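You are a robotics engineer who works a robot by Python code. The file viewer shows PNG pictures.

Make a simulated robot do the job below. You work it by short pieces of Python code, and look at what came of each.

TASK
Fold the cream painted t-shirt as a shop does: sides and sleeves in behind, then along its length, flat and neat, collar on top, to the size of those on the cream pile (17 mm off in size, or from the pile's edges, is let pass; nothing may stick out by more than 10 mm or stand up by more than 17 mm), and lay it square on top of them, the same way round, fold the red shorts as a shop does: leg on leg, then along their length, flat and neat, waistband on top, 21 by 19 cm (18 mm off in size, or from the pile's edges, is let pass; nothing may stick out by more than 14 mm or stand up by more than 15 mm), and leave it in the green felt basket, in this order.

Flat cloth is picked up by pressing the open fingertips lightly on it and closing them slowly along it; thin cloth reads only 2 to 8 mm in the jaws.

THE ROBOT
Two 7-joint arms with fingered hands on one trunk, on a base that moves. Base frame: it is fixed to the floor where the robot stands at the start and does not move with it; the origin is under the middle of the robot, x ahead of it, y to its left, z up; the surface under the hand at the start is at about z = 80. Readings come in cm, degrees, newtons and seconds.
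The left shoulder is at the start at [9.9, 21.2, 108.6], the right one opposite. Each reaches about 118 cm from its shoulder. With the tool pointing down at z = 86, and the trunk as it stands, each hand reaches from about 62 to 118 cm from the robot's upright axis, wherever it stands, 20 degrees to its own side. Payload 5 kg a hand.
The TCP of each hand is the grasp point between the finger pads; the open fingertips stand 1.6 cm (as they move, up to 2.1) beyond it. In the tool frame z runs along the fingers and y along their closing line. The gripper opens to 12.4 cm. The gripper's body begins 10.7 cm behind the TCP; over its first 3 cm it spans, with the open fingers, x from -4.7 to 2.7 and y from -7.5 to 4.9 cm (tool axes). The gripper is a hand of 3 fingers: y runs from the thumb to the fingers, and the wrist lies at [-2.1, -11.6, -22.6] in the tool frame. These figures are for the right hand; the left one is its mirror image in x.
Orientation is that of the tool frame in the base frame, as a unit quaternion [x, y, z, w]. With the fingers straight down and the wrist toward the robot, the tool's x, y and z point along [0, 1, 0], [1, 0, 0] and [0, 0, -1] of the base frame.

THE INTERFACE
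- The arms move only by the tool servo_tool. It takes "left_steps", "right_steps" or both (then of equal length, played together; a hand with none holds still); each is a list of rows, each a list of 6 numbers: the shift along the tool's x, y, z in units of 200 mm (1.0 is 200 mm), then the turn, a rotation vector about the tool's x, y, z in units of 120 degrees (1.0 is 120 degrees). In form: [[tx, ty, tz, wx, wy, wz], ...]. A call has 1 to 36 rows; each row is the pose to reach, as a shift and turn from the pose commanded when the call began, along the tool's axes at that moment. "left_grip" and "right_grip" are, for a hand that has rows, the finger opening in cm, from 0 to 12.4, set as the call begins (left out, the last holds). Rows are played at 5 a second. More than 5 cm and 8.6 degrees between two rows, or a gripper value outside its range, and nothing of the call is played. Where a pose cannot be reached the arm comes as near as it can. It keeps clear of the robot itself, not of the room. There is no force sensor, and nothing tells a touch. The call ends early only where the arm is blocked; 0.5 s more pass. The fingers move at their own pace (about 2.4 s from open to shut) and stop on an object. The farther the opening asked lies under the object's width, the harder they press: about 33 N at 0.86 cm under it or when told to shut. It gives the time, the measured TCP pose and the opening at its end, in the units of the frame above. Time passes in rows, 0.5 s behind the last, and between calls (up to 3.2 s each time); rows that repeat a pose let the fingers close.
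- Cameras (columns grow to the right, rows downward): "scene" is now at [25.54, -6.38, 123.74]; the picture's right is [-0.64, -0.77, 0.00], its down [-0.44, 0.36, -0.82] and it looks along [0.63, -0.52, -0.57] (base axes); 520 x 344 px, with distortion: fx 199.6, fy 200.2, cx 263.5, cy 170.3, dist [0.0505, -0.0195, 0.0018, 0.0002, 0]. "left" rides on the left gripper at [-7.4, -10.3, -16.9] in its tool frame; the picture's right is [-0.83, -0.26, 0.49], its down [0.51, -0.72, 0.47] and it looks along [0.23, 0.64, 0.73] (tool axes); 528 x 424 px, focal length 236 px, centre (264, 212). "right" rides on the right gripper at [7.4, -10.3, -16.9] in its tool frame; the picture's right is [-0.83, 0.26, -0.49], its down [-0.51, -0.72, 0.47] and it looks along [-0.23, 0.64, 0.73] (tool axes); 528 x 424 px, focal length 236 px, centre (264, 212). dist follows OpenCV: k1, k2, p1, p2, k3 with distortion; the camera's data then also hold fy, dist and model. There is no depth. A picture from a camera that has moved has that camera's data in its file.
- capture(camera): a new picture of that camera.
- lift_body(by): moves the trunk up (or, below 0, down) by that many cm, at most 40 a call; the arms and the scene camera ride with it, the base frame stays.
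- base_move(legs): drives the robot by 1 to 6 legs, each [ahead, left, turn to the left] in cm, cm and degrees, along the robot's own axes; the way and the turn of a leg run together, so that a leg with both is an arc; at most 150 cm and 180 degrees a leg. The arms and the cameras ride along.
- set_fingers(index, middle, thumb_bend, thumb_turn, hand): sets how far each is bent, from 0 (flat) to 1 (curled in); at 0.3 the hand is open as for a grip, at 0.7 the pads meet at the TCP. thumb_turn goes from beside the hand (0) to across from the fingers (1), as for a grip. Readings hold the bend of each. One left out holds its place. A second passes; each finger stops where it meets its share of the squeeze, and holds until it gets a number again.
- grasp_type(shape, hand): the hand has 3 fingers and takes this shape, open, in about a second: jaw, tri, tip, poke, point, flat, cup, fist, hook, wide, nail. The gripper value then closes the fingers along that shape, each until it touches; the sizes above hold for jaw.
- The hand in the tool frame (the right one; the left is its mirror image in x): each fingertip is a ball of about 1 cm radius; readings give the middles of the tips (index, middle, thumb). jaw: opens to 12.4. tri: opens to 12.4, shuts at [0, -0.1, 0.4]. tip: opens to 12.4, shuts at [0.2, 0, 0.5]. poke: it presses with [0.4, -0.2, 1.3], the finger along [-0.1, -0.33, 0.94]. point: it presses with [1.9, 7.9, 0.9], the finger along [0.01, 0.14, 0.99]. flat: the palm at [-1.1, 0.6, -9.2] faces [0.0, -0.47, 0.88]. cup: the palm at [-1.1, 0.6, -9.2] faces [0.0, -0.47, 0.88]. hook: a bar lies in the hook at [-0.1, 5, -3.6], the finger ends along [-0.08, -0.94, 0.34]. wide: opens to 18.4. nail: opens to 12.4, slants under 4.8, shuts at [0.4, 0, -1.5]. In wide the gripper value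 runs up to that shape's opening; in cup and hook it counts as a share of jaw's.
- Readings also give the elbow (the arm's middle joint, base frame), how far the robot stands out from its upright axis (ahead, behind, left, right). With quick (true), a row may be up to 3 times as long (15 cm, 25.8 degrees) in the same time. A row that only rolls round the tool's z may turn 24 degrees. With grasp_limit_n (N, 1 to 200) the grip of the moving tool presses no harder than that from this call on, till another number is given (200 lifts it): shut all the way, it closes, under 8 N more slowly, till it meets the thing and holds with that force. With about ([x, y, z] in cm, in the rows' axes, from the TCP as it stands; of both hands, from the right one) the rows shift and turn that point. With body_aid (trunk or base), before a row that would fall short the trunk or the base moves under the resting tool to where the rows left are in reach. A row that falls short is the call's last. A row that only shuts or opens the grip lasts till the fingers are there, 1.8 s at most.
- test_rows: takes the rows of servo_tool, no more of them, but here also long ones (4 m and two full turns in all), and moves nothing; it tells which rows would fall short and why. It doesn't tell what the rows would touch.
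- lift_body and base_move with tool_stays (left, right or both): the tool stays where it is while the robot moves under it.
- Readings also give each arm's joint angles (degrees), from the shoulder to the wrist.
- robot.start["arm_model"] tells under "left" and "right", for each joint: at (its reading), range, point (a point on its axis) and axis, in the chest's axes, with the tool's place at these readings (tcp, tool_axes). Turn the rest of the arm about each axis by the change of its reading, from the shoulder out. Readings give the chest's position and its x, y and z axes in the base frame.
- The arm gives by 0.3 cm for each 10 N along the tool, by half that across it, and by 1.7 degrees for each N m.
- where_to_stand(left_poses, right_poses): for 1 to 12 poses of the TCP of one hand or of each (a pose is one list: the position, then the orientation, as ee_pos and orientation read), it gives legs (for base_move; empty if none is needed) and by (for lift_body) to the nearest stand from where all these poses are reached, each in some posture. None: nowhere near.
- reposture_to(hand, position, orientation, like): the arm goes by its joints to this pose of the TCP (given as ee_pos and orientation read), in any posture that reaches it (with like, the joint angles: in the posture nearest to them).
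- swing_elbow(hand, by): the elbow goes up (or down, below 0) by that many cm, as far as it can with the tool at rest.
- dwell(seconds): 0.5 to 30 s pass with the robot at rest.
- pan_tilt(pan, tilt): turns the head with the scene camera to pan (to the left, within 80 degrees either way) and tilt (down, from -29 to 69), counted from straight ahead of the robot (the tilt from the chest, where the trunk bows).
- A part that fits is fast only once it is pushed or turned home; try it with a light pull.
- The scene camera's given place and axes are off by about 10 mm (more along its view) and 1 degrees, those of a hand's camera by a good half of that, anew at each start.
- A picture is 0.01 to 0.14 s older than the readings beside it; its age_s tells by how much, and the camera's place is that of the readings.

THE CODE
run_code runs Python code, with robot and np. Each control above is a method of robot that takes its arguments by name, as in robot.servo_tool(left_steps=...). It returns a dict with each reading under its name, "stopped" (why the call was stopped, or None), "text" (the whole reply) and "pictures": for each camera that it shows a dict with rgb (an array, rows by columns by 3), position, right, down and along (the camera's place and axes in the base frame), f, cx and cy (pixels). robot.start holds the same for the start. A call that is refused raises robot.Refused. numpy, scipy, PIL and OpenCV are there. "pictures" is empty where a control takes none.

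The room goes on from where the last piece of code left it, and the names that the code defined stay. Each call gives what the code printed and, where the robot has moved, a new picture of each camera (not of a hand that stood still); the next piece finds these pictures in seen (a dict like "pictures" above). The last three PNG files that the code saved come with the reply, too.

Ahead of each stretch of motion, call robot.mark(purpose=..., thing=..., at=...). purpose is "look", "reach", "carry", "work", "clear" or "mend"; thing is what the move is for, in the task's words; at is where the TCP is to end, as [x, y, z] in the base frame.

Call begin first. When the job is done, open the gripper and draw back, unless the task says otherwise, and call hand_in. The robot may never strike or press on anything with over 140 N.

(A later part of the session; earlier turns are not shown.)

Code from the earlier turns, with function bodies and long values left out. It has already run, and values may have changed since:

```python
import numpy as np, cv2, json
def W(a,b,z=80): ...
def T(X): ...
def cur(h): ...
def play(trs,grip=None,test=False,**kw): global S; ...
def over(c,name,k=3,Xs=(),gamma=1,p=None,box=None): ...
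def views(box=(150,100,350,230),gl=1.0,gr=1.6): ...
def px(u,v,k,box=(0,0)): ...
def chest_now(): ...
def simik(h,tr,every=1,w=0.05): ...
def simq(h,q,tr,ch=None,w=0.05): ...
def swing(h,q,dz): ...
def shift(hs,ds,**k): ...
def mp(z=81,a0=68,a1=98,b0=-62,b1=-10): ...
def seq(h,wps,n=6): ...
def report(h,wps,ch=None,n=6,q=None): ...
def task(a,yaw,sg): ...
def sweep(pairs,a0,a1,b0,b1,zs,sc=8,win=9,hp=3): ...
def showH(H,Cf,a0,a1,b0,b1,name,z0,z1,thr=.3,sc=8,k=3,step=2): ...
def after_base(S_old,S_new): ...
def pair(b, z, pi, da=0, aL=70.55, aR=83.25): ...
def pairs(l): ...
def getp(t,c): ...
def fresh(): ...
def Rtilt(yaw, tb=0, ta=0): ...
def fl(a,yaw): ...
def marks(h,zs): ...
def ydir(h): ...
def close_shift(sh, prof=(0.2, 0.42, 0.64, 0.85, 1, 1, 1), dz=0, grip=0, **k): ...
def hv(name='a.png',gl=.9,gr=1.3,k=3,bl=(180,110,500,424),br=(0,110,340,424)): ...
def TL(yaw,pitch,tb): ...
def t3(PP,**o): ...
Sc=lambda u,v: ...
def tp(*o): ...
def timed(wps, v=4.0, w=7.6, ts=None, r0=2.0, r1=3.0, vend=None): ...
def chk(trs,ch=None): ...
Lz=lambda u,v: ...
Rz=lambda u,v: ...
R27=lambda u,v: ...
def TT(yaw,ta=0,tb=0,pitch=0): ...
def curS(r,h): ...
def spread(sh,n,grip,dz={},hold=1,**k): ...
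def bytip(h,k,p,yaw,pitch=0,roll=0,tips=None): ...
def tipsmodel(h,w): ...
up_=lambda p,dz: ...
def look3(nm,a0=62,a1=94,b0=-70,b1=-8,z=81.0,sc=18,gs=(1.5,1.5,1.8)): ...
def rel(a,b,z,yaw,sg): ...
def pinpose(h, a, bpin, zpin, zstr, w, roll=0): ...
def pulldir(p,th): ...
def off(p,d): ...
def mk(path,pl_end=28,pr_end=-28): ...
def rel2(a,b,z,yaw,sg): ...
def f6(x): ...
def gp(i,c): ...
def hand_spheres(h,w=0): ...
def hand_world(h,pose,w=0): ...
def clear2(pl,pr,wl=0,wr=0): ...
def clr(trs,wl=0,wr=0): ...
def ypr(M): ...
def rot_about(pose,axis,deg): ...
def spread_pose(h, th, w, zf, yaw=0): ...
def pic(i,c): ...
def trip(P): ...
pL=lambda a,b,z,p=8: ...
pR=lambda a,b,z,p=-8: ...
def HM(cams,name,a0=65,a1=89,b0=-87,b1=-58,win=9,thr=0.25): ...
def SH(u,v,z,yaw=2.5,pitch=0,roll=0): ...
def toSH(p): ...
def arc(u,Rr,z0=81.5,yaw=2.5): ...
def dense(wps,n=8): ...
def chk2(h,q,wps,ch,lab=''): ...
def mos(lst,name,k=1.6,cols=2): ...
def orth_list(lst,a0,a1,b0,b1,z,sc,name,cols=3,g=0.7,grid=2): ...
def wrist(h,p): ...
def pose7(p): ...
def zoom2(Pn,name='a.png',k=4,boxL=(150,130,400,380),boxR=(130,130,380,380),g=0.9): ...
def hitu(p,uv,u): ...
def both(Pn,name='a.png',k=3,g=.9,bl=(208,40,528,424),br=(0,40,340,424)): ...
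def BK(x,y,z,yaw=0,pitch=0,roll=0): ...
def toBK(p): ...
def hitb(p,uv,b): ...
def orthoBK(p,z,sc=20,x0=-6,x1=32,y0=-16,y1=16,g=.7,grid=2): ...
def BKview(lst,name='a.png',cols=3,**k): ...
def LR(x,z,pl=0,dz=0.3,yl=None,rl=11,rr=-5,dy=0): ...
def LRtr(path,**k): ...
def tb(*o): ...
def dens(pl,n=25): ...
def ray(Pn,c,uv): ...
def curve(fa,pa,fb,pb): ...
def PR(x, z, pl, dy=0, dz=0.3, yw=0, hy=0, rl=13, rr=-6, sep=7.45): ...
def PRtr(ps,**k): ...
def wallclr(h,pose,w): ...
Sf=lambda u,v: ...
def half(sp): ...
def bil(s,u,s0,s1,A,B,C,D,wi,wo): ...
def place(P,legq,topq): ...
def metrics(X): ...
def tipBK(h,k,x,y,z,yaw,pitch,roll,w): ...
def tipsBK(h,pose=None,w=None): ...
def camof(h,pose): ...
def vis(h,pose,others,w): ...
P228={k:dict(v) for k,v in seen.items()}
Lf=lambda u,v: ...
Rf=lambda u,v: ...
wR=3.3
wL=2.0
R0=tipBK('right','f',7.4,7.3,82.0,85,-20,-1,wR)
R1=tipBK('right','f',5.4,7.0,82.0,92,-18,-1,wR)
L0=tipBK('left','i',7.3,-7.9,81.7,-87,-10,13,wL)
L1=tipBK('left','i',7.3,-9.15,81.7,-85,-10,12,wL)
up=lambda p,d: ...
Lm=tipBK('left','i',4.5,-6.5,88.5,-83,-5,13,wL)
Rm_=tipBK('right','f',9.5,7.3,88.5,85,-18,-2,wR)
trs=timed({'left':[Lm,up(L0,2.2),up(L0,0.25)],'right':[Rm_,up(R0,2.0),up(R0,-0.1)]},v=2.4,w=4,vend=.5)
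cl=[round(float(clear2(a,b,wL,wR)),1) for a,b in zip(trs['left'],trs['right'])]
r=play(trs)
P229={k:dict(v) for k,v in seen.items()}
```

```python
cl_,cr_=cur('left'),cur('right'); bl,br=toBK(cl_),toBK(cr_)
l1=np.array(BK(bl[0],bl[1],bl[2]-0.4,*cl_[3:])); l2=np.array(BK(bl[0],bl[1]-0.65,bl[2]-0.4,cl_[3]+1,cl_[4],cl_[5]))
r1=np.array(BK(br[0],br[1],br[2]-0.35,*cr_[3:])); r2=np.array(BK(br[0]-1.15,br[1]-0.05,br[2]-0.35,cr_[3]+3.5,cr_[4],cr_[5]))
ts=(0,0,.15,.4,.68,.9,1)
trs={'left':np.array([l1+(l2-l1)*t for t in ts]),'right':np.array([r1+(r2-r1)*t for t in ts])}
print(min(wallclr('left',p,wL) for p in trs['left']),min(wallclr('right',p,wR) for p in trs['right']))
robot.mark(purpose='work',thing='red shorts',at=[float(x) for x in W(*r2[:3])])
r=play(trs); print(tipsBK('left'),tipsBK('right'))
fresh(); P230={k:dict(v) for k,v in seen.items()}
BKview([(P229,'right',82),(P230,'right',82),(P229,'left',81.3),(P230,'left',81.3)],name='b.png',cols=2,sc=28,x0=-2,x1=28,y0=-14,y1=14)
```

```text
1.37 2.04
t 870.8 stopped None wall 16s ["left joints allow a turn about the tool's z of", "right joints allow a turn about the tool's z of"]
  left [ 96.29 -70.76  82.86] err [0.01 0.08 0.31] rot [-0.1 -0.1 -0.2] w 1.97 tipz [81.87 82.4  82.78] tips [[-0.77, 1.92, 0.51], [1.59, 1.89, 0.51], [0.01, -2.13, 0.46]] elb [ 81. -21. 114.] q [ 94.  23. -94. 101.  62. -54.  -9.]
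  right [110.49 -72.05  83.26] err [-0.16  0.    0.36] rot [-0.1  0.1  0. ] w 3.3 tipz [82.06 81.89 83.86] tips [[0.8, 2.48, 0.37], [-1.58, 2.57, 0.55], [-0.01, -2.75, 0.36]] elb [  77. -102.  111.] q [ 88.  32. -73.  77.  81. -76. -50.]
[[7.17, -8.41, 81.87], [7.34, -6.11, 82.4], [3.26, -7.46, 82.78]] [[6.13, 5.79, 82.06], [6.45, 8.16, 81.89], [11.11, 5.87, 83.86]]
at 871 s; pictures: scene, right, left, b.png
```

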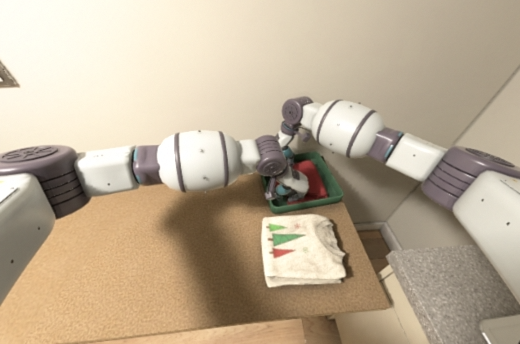

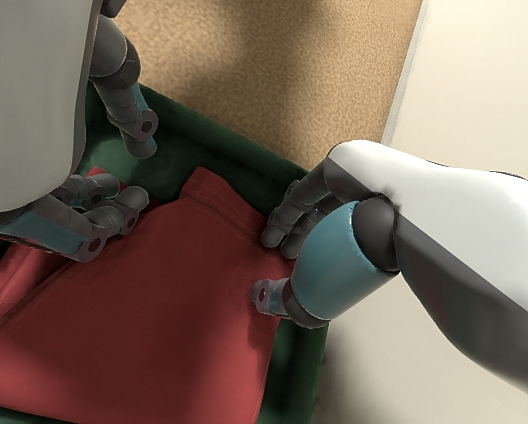

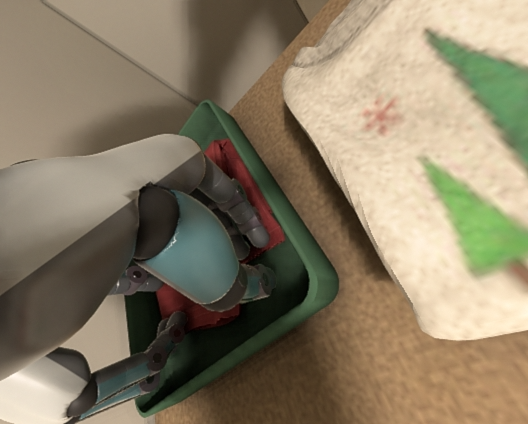

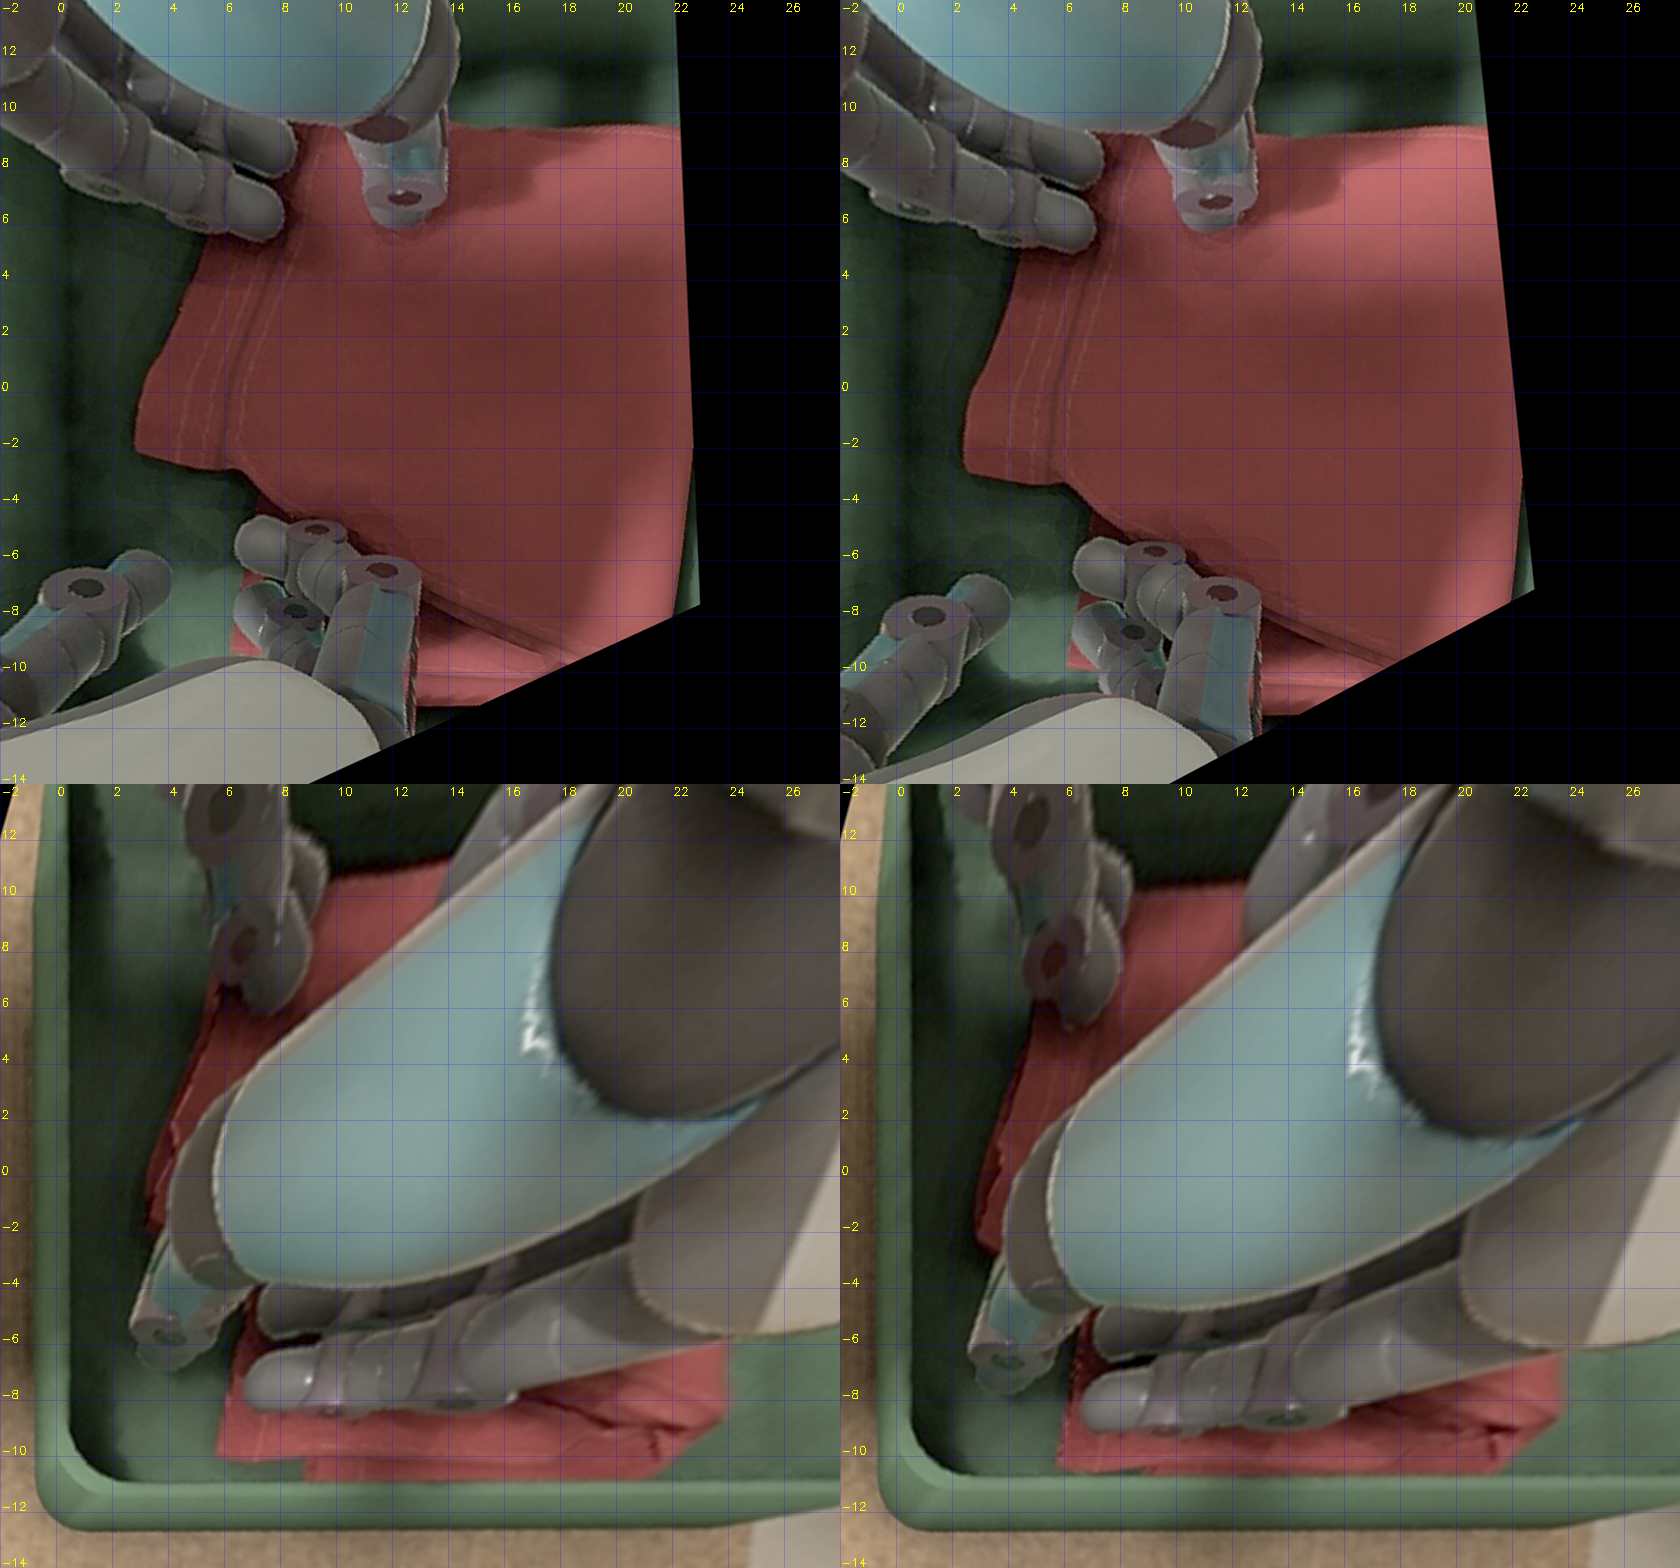

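```python
cl_,cr_=cur('left'),cur('right'); bl,br=toBK(cl_),toBK(cr_)
l2=np.array(BK(bl[0]+0.25,bl[1]-0.8,bl[2]+0.08,cl_[3]+1,cl_[4],cl_[5]-1.5))
r2=np.array(BK(br[0]-0.95,br[1]+0.2,br[2]+0.05,cr_[3]+5,cr_[4],cr_[5]))
ts=(.15,.4,.68,.9,1,1)
Lr=[cl_+(l2-cl_)*t for t in ts]; Rr=[cr_+(r2-cr_)*t for t in ts]
for d in (0.5,1.4,2.5,3.2):
    q=l2.copy(); q[2]+=d; q[0]+=max(0,d-1)*.3; Lr.append(q); q=r2.copy(); q[2]+=d; Rr.append(q)
trs={'left':np.array(Lr),'right':np.array(Rr)}
print([wallclr('left',p,wL) for p in trs['left']],min(wallclr('right',p,wR) for p in trs['right']),min(clear2(a,b,wL,wR) for a,b in zip(Lr,Rr)))
assert min(wallclr('left',p,wL) for p in trs['left'])>.6
robot.mark(purpose='work',thing='red shorts',at=[float(x) for x in W(*Rr[-1][:3])])
r=play(trs); print(tipsBK('left'),tipsBK('right'))
fresh(); P231={k:dict(v) for k,v in seen.items()}
BKview([(P231,'right',82),(P231,'left',81.3)],name='b.png',cols=2,sc=30,x0=-2,x1=28,y0=-14,y1=14)
both(P231,name='a.png',g=.65,bl=(130,40,450,424))
```

```text
[1.28, 1.15, 1.0, 0.88, 0.81, 0.81, 0.88, 1.23, 1.82, 2.21] 2.18 4.469808366955829
t 873.4 stopped None wall 20s ["left joints allow a turn about the tool's z of", "right joints allow a turn about the tool's z of"]
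  left [ 96.25 -71.03  85.75] err [ 0.06  0.15 -0.08] rot [ 0.1 -0.1 -0.1] w 1.96 tipz [84.73 85.24 85.68] tips [[-0.82, 1.94, 0.54], [1.59, 1.89, 0.51], [0.01, -2.13, 0.46]] elb [ 82. -22. 115.] q [ 96.  23. -92. 102.  65. -56.  -7.]
  right [110.68 -71.08  86.29] err [-0.05  0.    0.14] rot [-0.   0.1 -0.1] w 3.39 tipz [84.91 84.92 86.89] tips [[0.9, 2.58, 0.52], [-1.58, 2.57, 0.55], [-0.01, -2.75, 0.36]] elb [  77. -102.  113.] q [ 89.  32. -72.  77.  82. -79. -53.]
[[7.45, -8.52, 84.73], [7.57, -6.16, 85.24], [3.51, -7.59, 85.68]] [[5.2, 5.8, 84.91], [5.35, 8.28, 84.92], [10.2, 6.41, 86.89]]
at 873 s; pictures: scene, right, left, b.png, a.png
```

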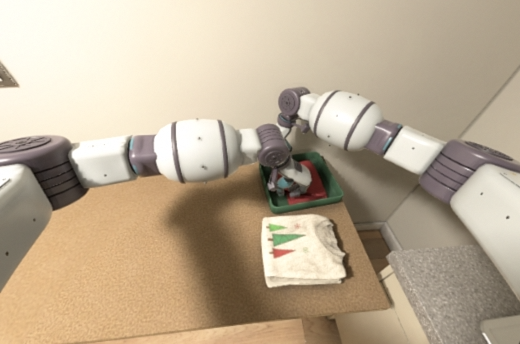

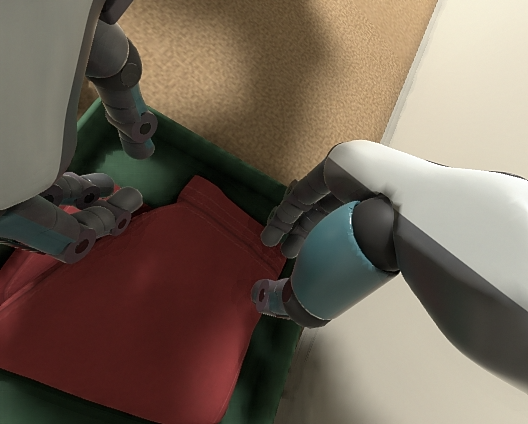

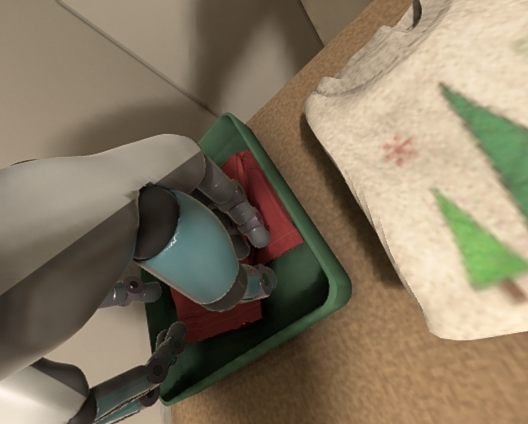

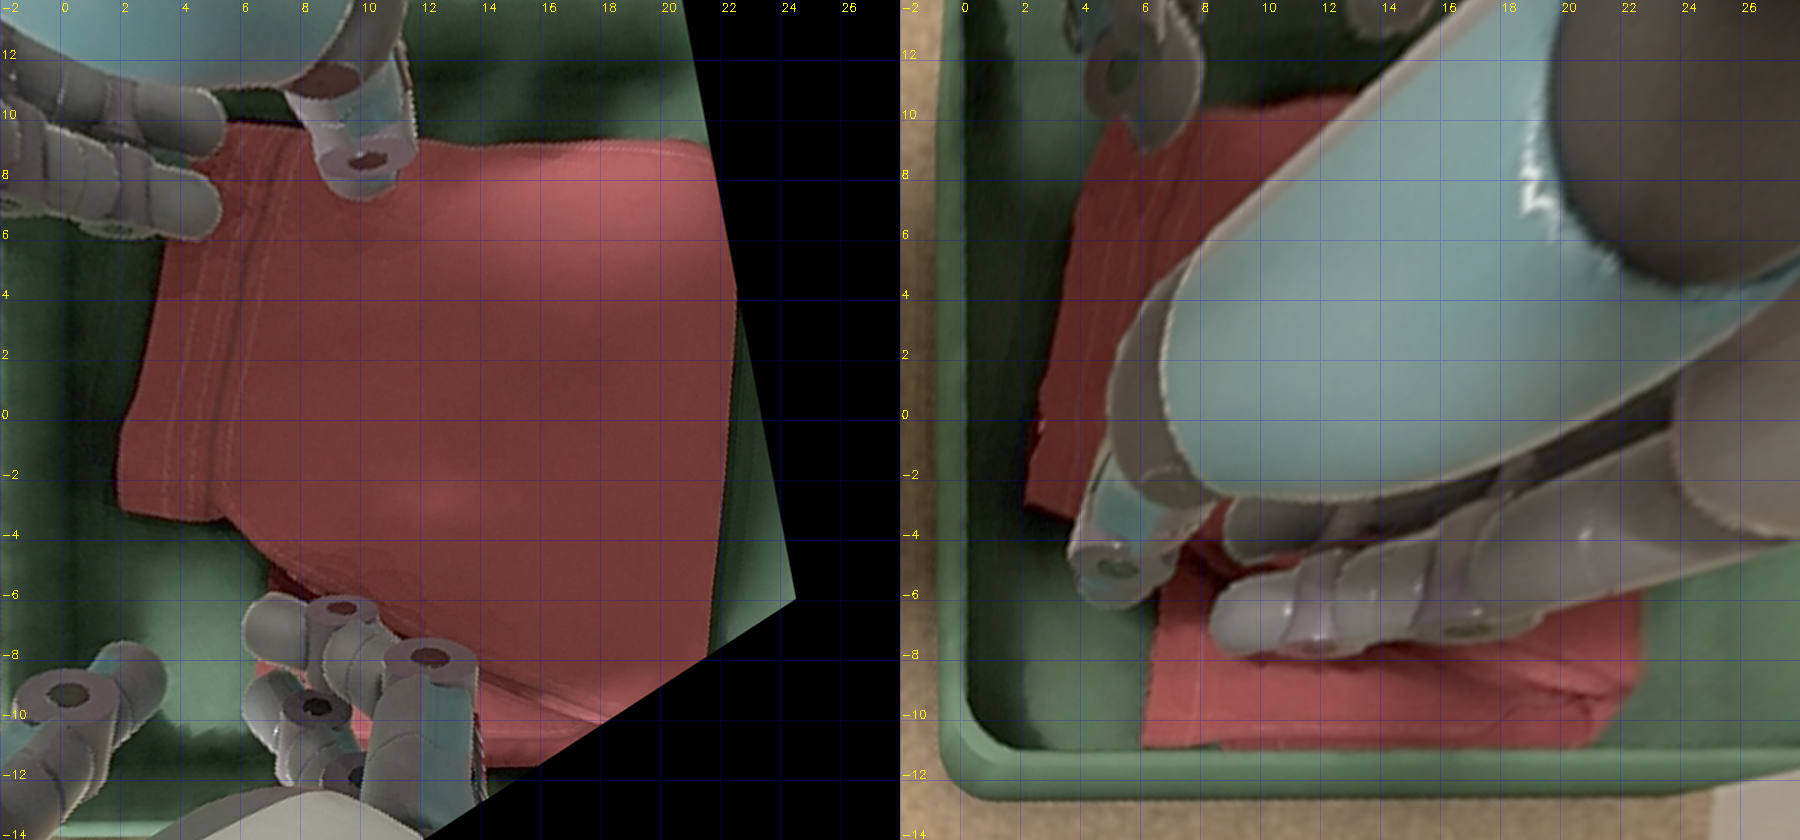

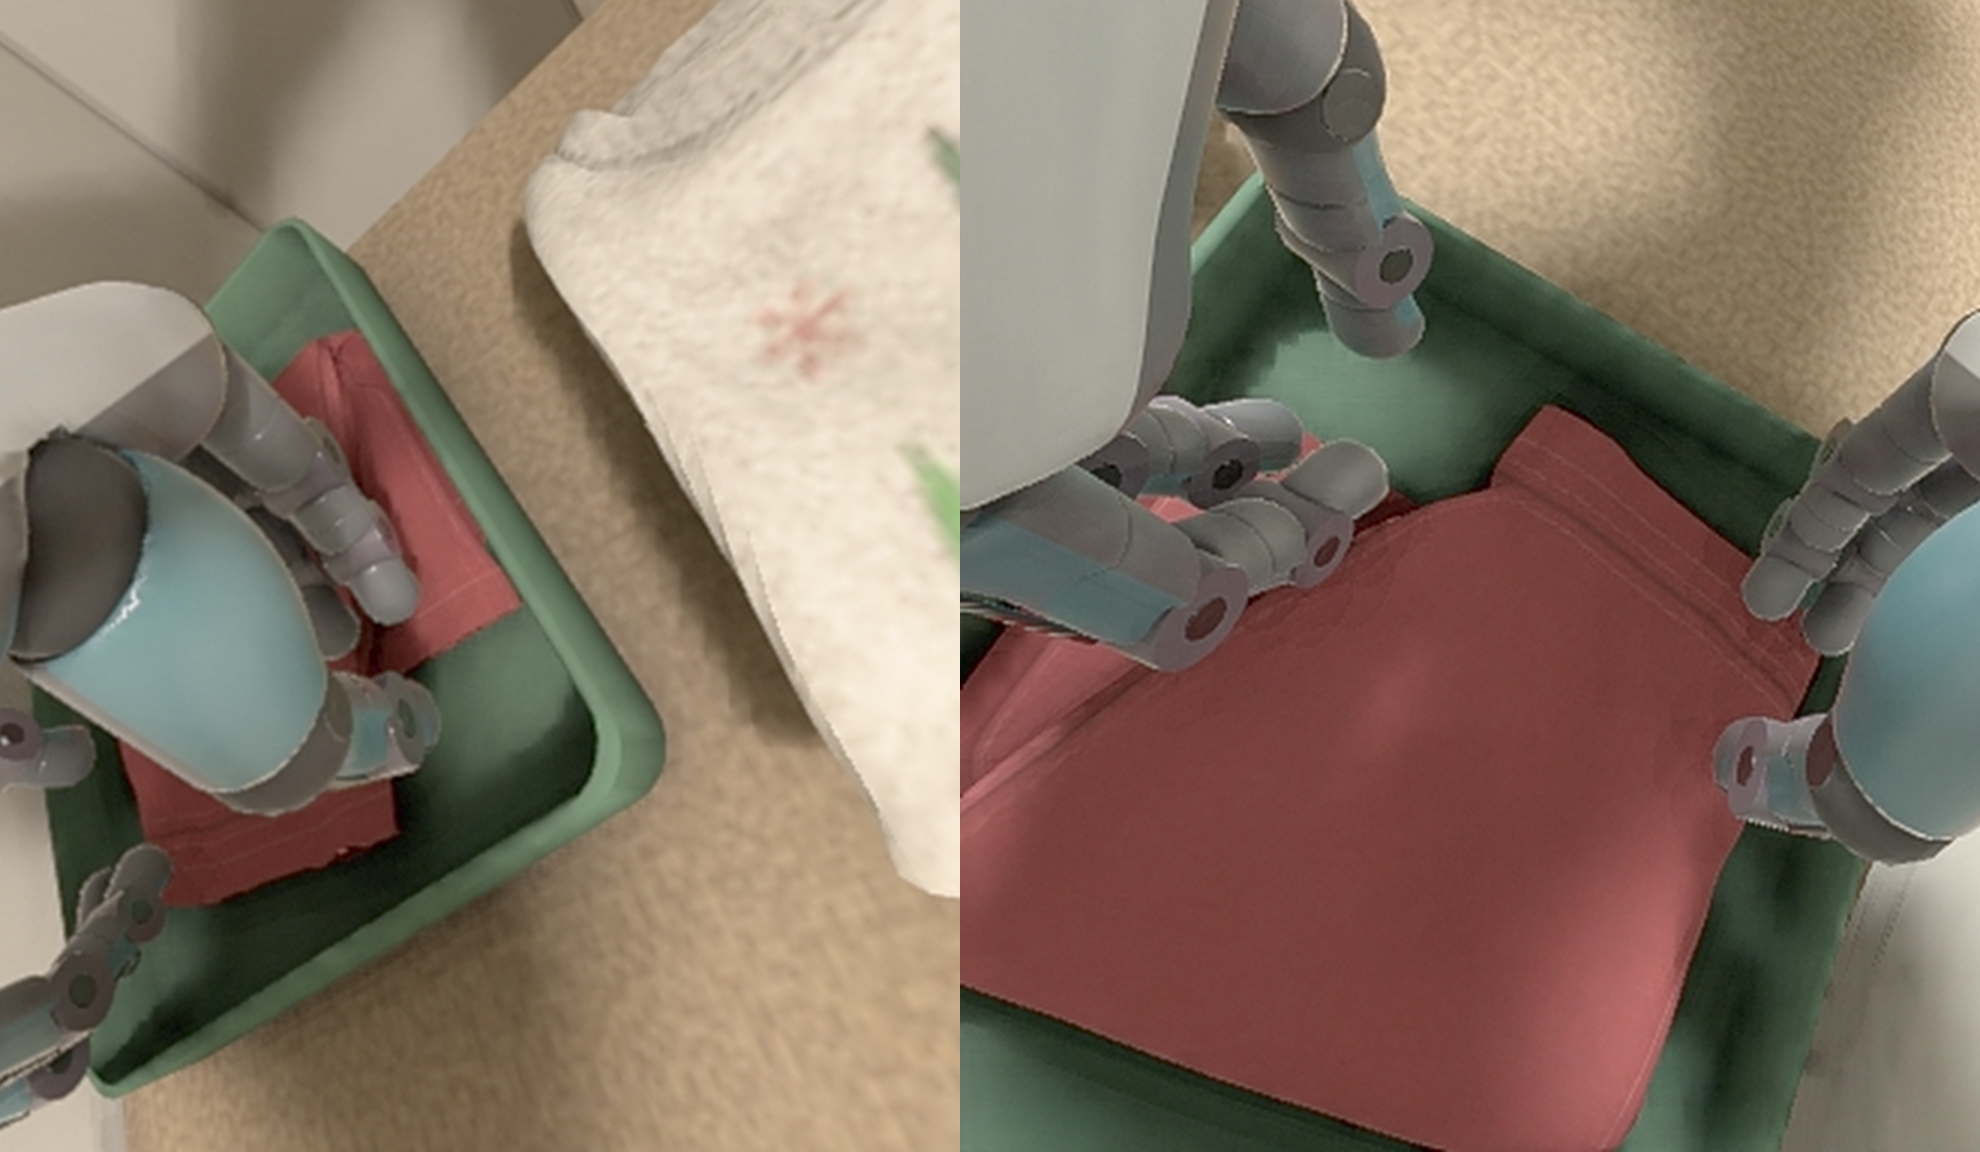

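```python
res=[]
for yawL in (-100,-90,-80,-70):
  for plL in (-14,-7,0,6):
    for rlL in (10,16,22):
      for plR in (-20,-12):
        for rlR in (-1,4):
            for wl in (0.6,):
                l=tipBK('left','i',5.0,-1.7,82.0,yawL,plL,rlL,wl); r_=tipBK('right','f',5.3,7.2,82.0,90,plR,rlR,wR)
                res.append((round(min(float(clear2(l,r_,wl,wR)),2*wallclr('left',l,wl)),1),round(float(clear2(l,r_,wl,wR)),1),wallclr('left',l,wl),(yawL,plL,rlL,plR,rlR),tipsBK('left',l,wl)[1:],wrist('right',r_)[0]))
res.sort(key=lambda r:-r[0]); [print(r) for r in res[:12]];
```

```text
(2.4, 3.1, 1.2, (-100, -14, 10, -12, 4), [[5.79, 0.55, 82.41], [2.84, -0.19, 82.91]], np.float64(114.4))
(2.3, 2.9, 1.14, (-100, -14, 16, -20, 4), [[5.83, 0.48, 82.65], [2.85, -0.23, 82.99]], np.float64(114.4))
(2.3, 3.0, 1.14, (-100, -14, 16, -12, -1), [[5.83, 0.48, 82.65], [2.85, -0.23, 82.99]], np.float64(112.4))
(2.3, 3.6, 1.14, (-100, -14, 16, -12, 4), [[5.83, 0.48, 82.65], [2.85, -0.23, 82.99]], np.float64(114.4))
(2.2, 2.9, 1.11, (-70, -14, 22, -20, 4), [[4.71, 0.54, 82.88], [2.43, -1.53, 83.07]], np.float64(114.4))
(2.2, 2.4, 1.11, (-70, -14, 22, -12, -1), [[4.71, 0.54, 82.88], [2.43, -1.53, 83.07]], np.float64(112.4))
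(2.2, 3.4, 1.11, (-70, -14, 22, -12, 4), [[4.71, 0.54, 82.88], [2.43, -1.53, 83.07]], np.float64(114.4))
(2.1, 2.9, 1.05, (-100, -14, 22, -20, -1), [[5.87, 0.38, 82.88], [2.86, -0.27, 83.07]], np.float64(112.4))
(2.1, 3.7, 1.05, (-100, -14, 22, -20, 4), [[5.87, 0.38, 82.88], [2.86, -0.27, 83.07]], np.float64(114.4))
(2.1, 3.7, 1.05, (-100, -14, 22, -12, -1), [[5.87, 0.38, 82.88], [2.86, -0.27, 83.07]], np.float64(112.4))
(2.1, 3.7, 1.05, (-100, -14, 22, -12, 4), [[5.87, 0.38, 82.88], [2.86, -0.27, 83.07]], np.float64(114.4))
(2.1, 2.3, 1.05, (-90, -14, 10, -12, -1), [[5.39, 0.65, 82.41], [2.61, -0.59, 82.91]], np.float64(112.4))
at 873 s; pictures: none, as the robot has not moved
```

```python
wl=0.6
L0=tipBK('left','i',4.9,-1.7,82.0,-86,-14,15,wl); L1=tipBK('left','i',5.6,-1.7,82.0,-84,-14,15,wl)
R0=tipBK('right','f',5.35,7.1,82.0,91,-18,2,wR); R1=tipBK('right','f',4.4,7.1,82.0,94,-17,2,wR)
for l,r_ in ((L0,R0),(L1,R1)):
    print(tipsBK('right',r_,wR),tipsBK('left',l,wl)); print(round(float(clear2(l,r_,wl,wR)),1),wallclr('right',r_,wR),wallclr('left',l,wl),wrist('right',r_))
Lm=tipBK('left','i',6.0,-4.2,85.0,-85,-13,15,wl)
trs=timed({'left':[Lm,up(L0,2.2),up(L0,0.05)],'right':[up(R0,2.9),up(R0,2.0),up(R0,-0.05)]},v=1.3,w=3,vend=.5)
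chk(trs); cl=[round(float(clear2(a,b,1.5,wR)),1) for a,b in zip(trs['left'],trs['right'])]; print(cl,min(wallclr('left',p,1) for p in trs['left']),min(wallclr('right',p,wR) for p in trs['right']))
r=play(trs,test=True)
```

```text
[[5.21, 5.9, 82.04], [5.49, 8.3, 81.96], [10.33, 6.22, 83.79]] [[4.9, -1.7, 82.0], [5.17, 0.63, 82.61], [2.46, -0.78, 82.98]]
2.4 2.23 0.92 [113.6 -75.3 108.3]
[[4.32, 5.89, 82.04], [4.48, 8.31, 81.96], [9.45, 6.48, 83.7]] [[5.6, -1.7, 82.0], [5.79, 0.63, 82.61], [3.13, -0.87, 82.98]]
1.8 1.91 1.55 [113.9 -74.7 108.2]
left 12 rows; maxstep 2.0 |q6|min 55.0 err 0.0 marg 43.0 end [ 97.  22. -94.  92.  67. -55. -17.] elb [ 82. -22. 115.]
right 12 rows; maxstep 1.0 |q6|min 78.0 err 0.0 marg 35.0 end [ 87.  31. -72.  73.  84. -78. -53.] elb [  77. -101.  111.]
[4.4, 4.3, 4.0, 3.4, 2.4, 1.8, 1.5, 1.6, 1.9, 2.2, 2.3, 2.3] 0.87 2.23
every row is in reach
left fingertips at the last pose, as now bent (base frame): [[65.8, -105.1, 81.9], [67.9, -105.9, 82.5], [67.8, -101.6, 83.2]]
right fingertips at the last pose, as now bent (base frame): [[73.0, -106.9, 82.2], [75.3, -107.9, 82.1], [72.0, -111.9, 83.9]]
at 873 s; pictures: scene
```

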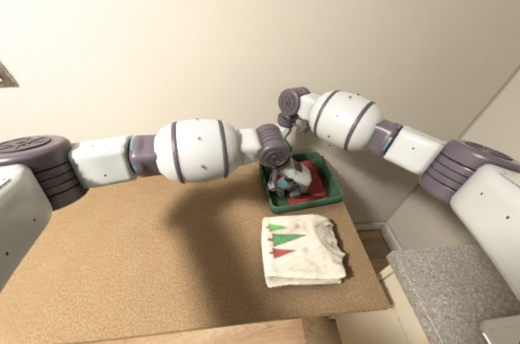

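```python
L0=tipBK('left','i',5.0,-1.7,82.0,-86,-14,17,wl); Lm=tipBK('left','i',6.0,-4.2,85.0,-85,-13,16,wl)
trs=timed({'left':[Lm,up(L0,2.2),up(L0,0.0)],'right':[up(R0,2.9),up(R0,2.0),up(R0,-0.15)]},v=1.3,w=3,vend=.5)
cl=[round(float(clear2(a,b,1.5,wR)),1) for a,b in zip(trs['left'],trs['right'])]; print(min(cl),min(wallclr('left',p,1) for p in trs['left']))
assert min(cl)>1.4
robot.mark(purpose='reach',thing='red shorts',at=[float(x) for x in W(*trs['left'][-1][:3])])
r=play(trs,grip={'left':wl}); print(tipsBK('left'),tipsBK('right'))
fresh(); P232={k:dict(v) for k,v in seen.items()}
both(P232,name='a.png',g=.65,bl=(130,40,450,424))
```

```text
1.6 0.95
t 876.3 stopped None wall 10s ["left joints allow a turn about the tool's z of", "right joints allow a turn about the tool's z of"]
  left [102.72 -68.36  83.03] err [-0.06  0.12  0.03] rot [-0.4 -0.  -0.2] w 0.51 tipz [82.03 82.79 82.98] tips [[-0.83, 1.25, 0.51], [1.62, 1.15, 0.46], [-0.05, -1.33, 0.37]] elb [ 82. -22. 116.] q [ 97.  22. -94.  94.  64. -54. -16.]
  right [110.63 -71.17  83.25] err [-0.02  0.1   0.11] rot [-0.  -0.2 -0.1] w 3.16 tipz [82.03 81.9  83.76] tips [[0.9, 2.5, 0.5], [-1.61, 2.46, 0.57], [-0.01, -2.75, 0.36]] elb [  78. -101.  112.] q [ 88.  31. -72.  74.  84. -77. -53.]
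[[4.83, -1.71, 82.03], [5.03, 0.61, 82.79], [2.45, -0.88, 82.98]] [[5.26, 5.82, 82.03], [5.6, 8.3, 81.9], [10.28, 6.22, 83.76]]
at 876 s; pictures: scene, right, left, a.png
```

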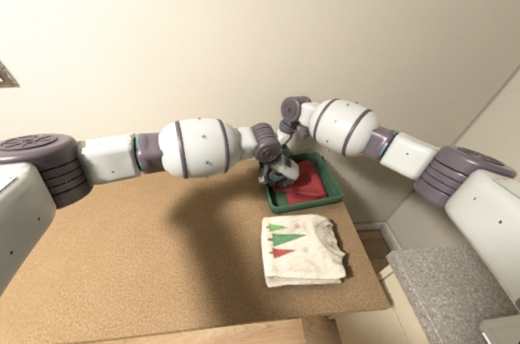

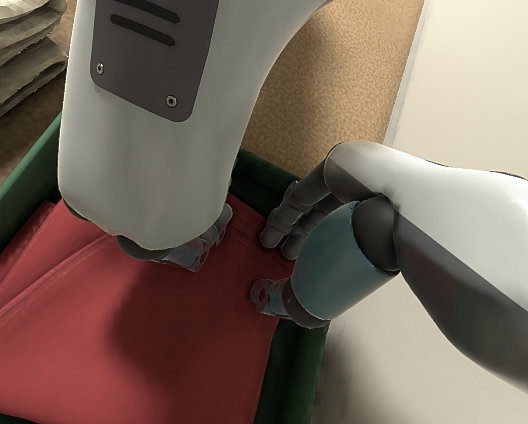

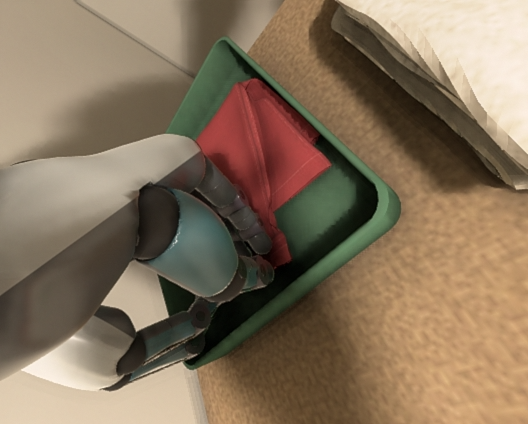

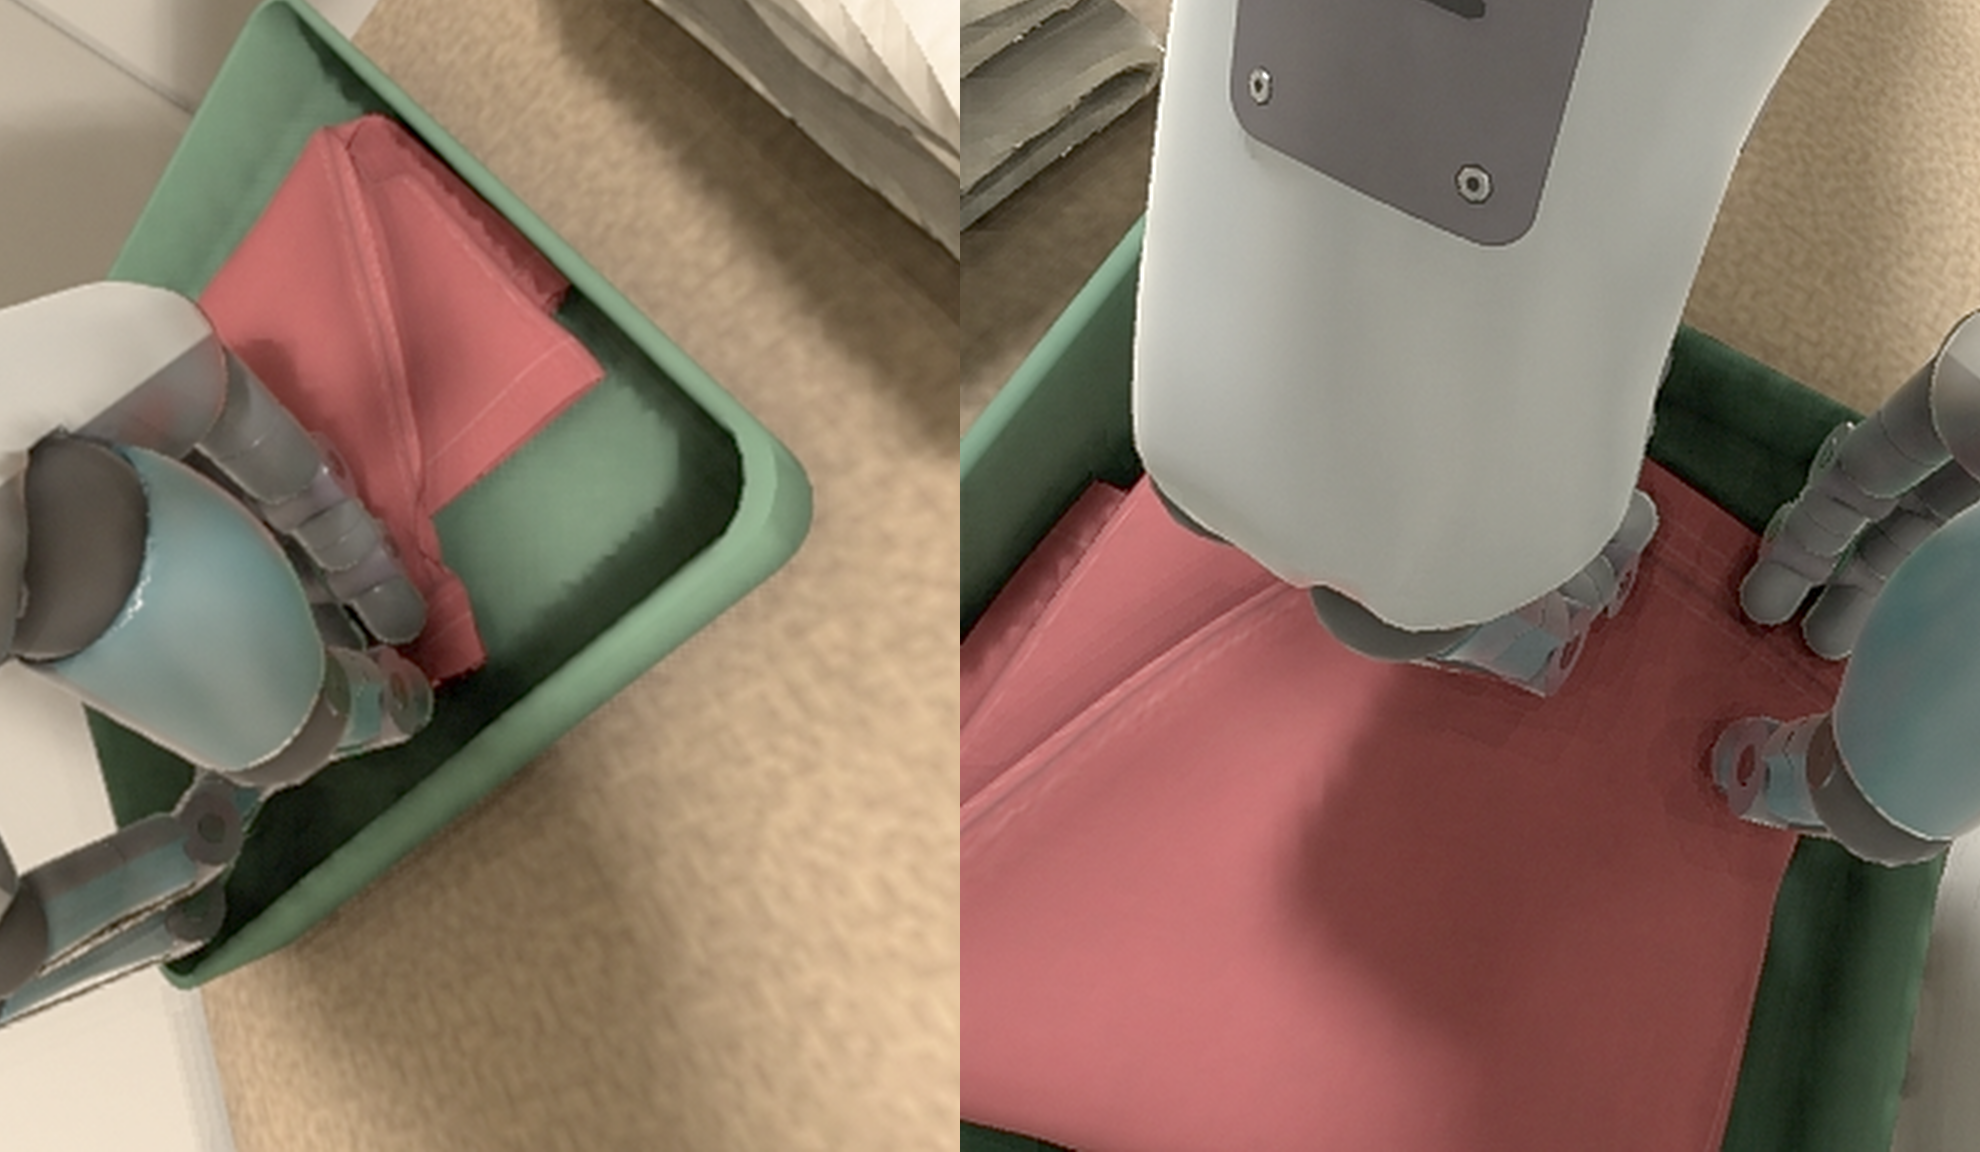

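```python
cl_,cr_=cur('left'),cur('right'); bl,br=toBK(cl_),toBK(cr_)
l1=np.array(BK(bl[0],bl[1],bl[2]-0.22,*cl_[3:])); l2=np.array(BK(bl[0]+0.95,bl[1]-0.1,bl[2]-0.2,cl_[3]+3,cl_[4],cl_[5]))
r1=np.array(BK(br[0],br[1],br[2]-0.17,*cr_[3:])); r2=np.array(BK(br[0]-0.95,br[1],br[2]-0.17,cr_[3]+3,cr_[4],cr_[5]))
ts=(0,.15,.4,.68,.9,1)
trs={'left':np.array([l1+(l2-l1)*t for t in ts]),'right':np.array([r1+(r2-r1)*t for t in ts])}
cl=min(clear2(a,b,wl,wR) for a,b in zip(trs['left'],trs['right']))
print(min(wallclr('left',p,wl) for p in trs['left']),min(wallclr('right',p,wR) for p in trs['right']),cl); assert cl>1.2
robot.mark(purpose='work',thing='red shorts',at=[float(x) for x in W(*r2[:3])])
r=play(trs); print(tipsBK('left'),tipsBK('right'))
fresh(); P233={k:dict(v) for k,v in seen.items()}
BKview([(P232,'right',82.3),(P233,'right',82.3),(P232,'left',81.7),(P233,'left',81.7)],name='b.png',cols=2,sc=28,x0=-2,x1=28,y0=-14,y1=14)
```

```text
0.92 1.68 1.6137201557869907
t 878.1 stopped None wall 13s ["left joints allow a turn about the tool's z of", "right joints allow a turn about the tool's z of"]
  left [102.75 -69.39  82.96] err [-0.04  0.05  0.16] rot [0.  0.3 0.1] w 0.51 tipz [82.05 82.72 82.93] tips [[-0.92, 1.03, 0.43], [1.62, 1.15, 0.46], [-0.03, -1.39, 0.39]] elb [ 82. -23. 115.] q [ 96.  21. -94.  93.  62. -56. -12.]
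  right [110.41 -70.45  83.34] err [-0.13 -0.13  0.37] rot [-0.5 -0.3  0.5] w 3.18 tipz [82.06 82.05 83.83] tips [[0.8, 2.59, 0.55], [-1.64, 2.41, 0.55], [-0.01, -2.75, 0.36]] elb [  78. -100.  111.] q [ 88.  30. -72.  73.  85. -78. -55.]
[[5.68, -1.86, 82.05], [5.98, 0.58, 82.72], [3.41, -1.01, 82.93]] [[4.47, 5.69, 82.06], [4.82, 8.12, 82.05], [9.56, 6.2, 83.83]]
at 878 s; pictures: scene, right, left, b.png
```

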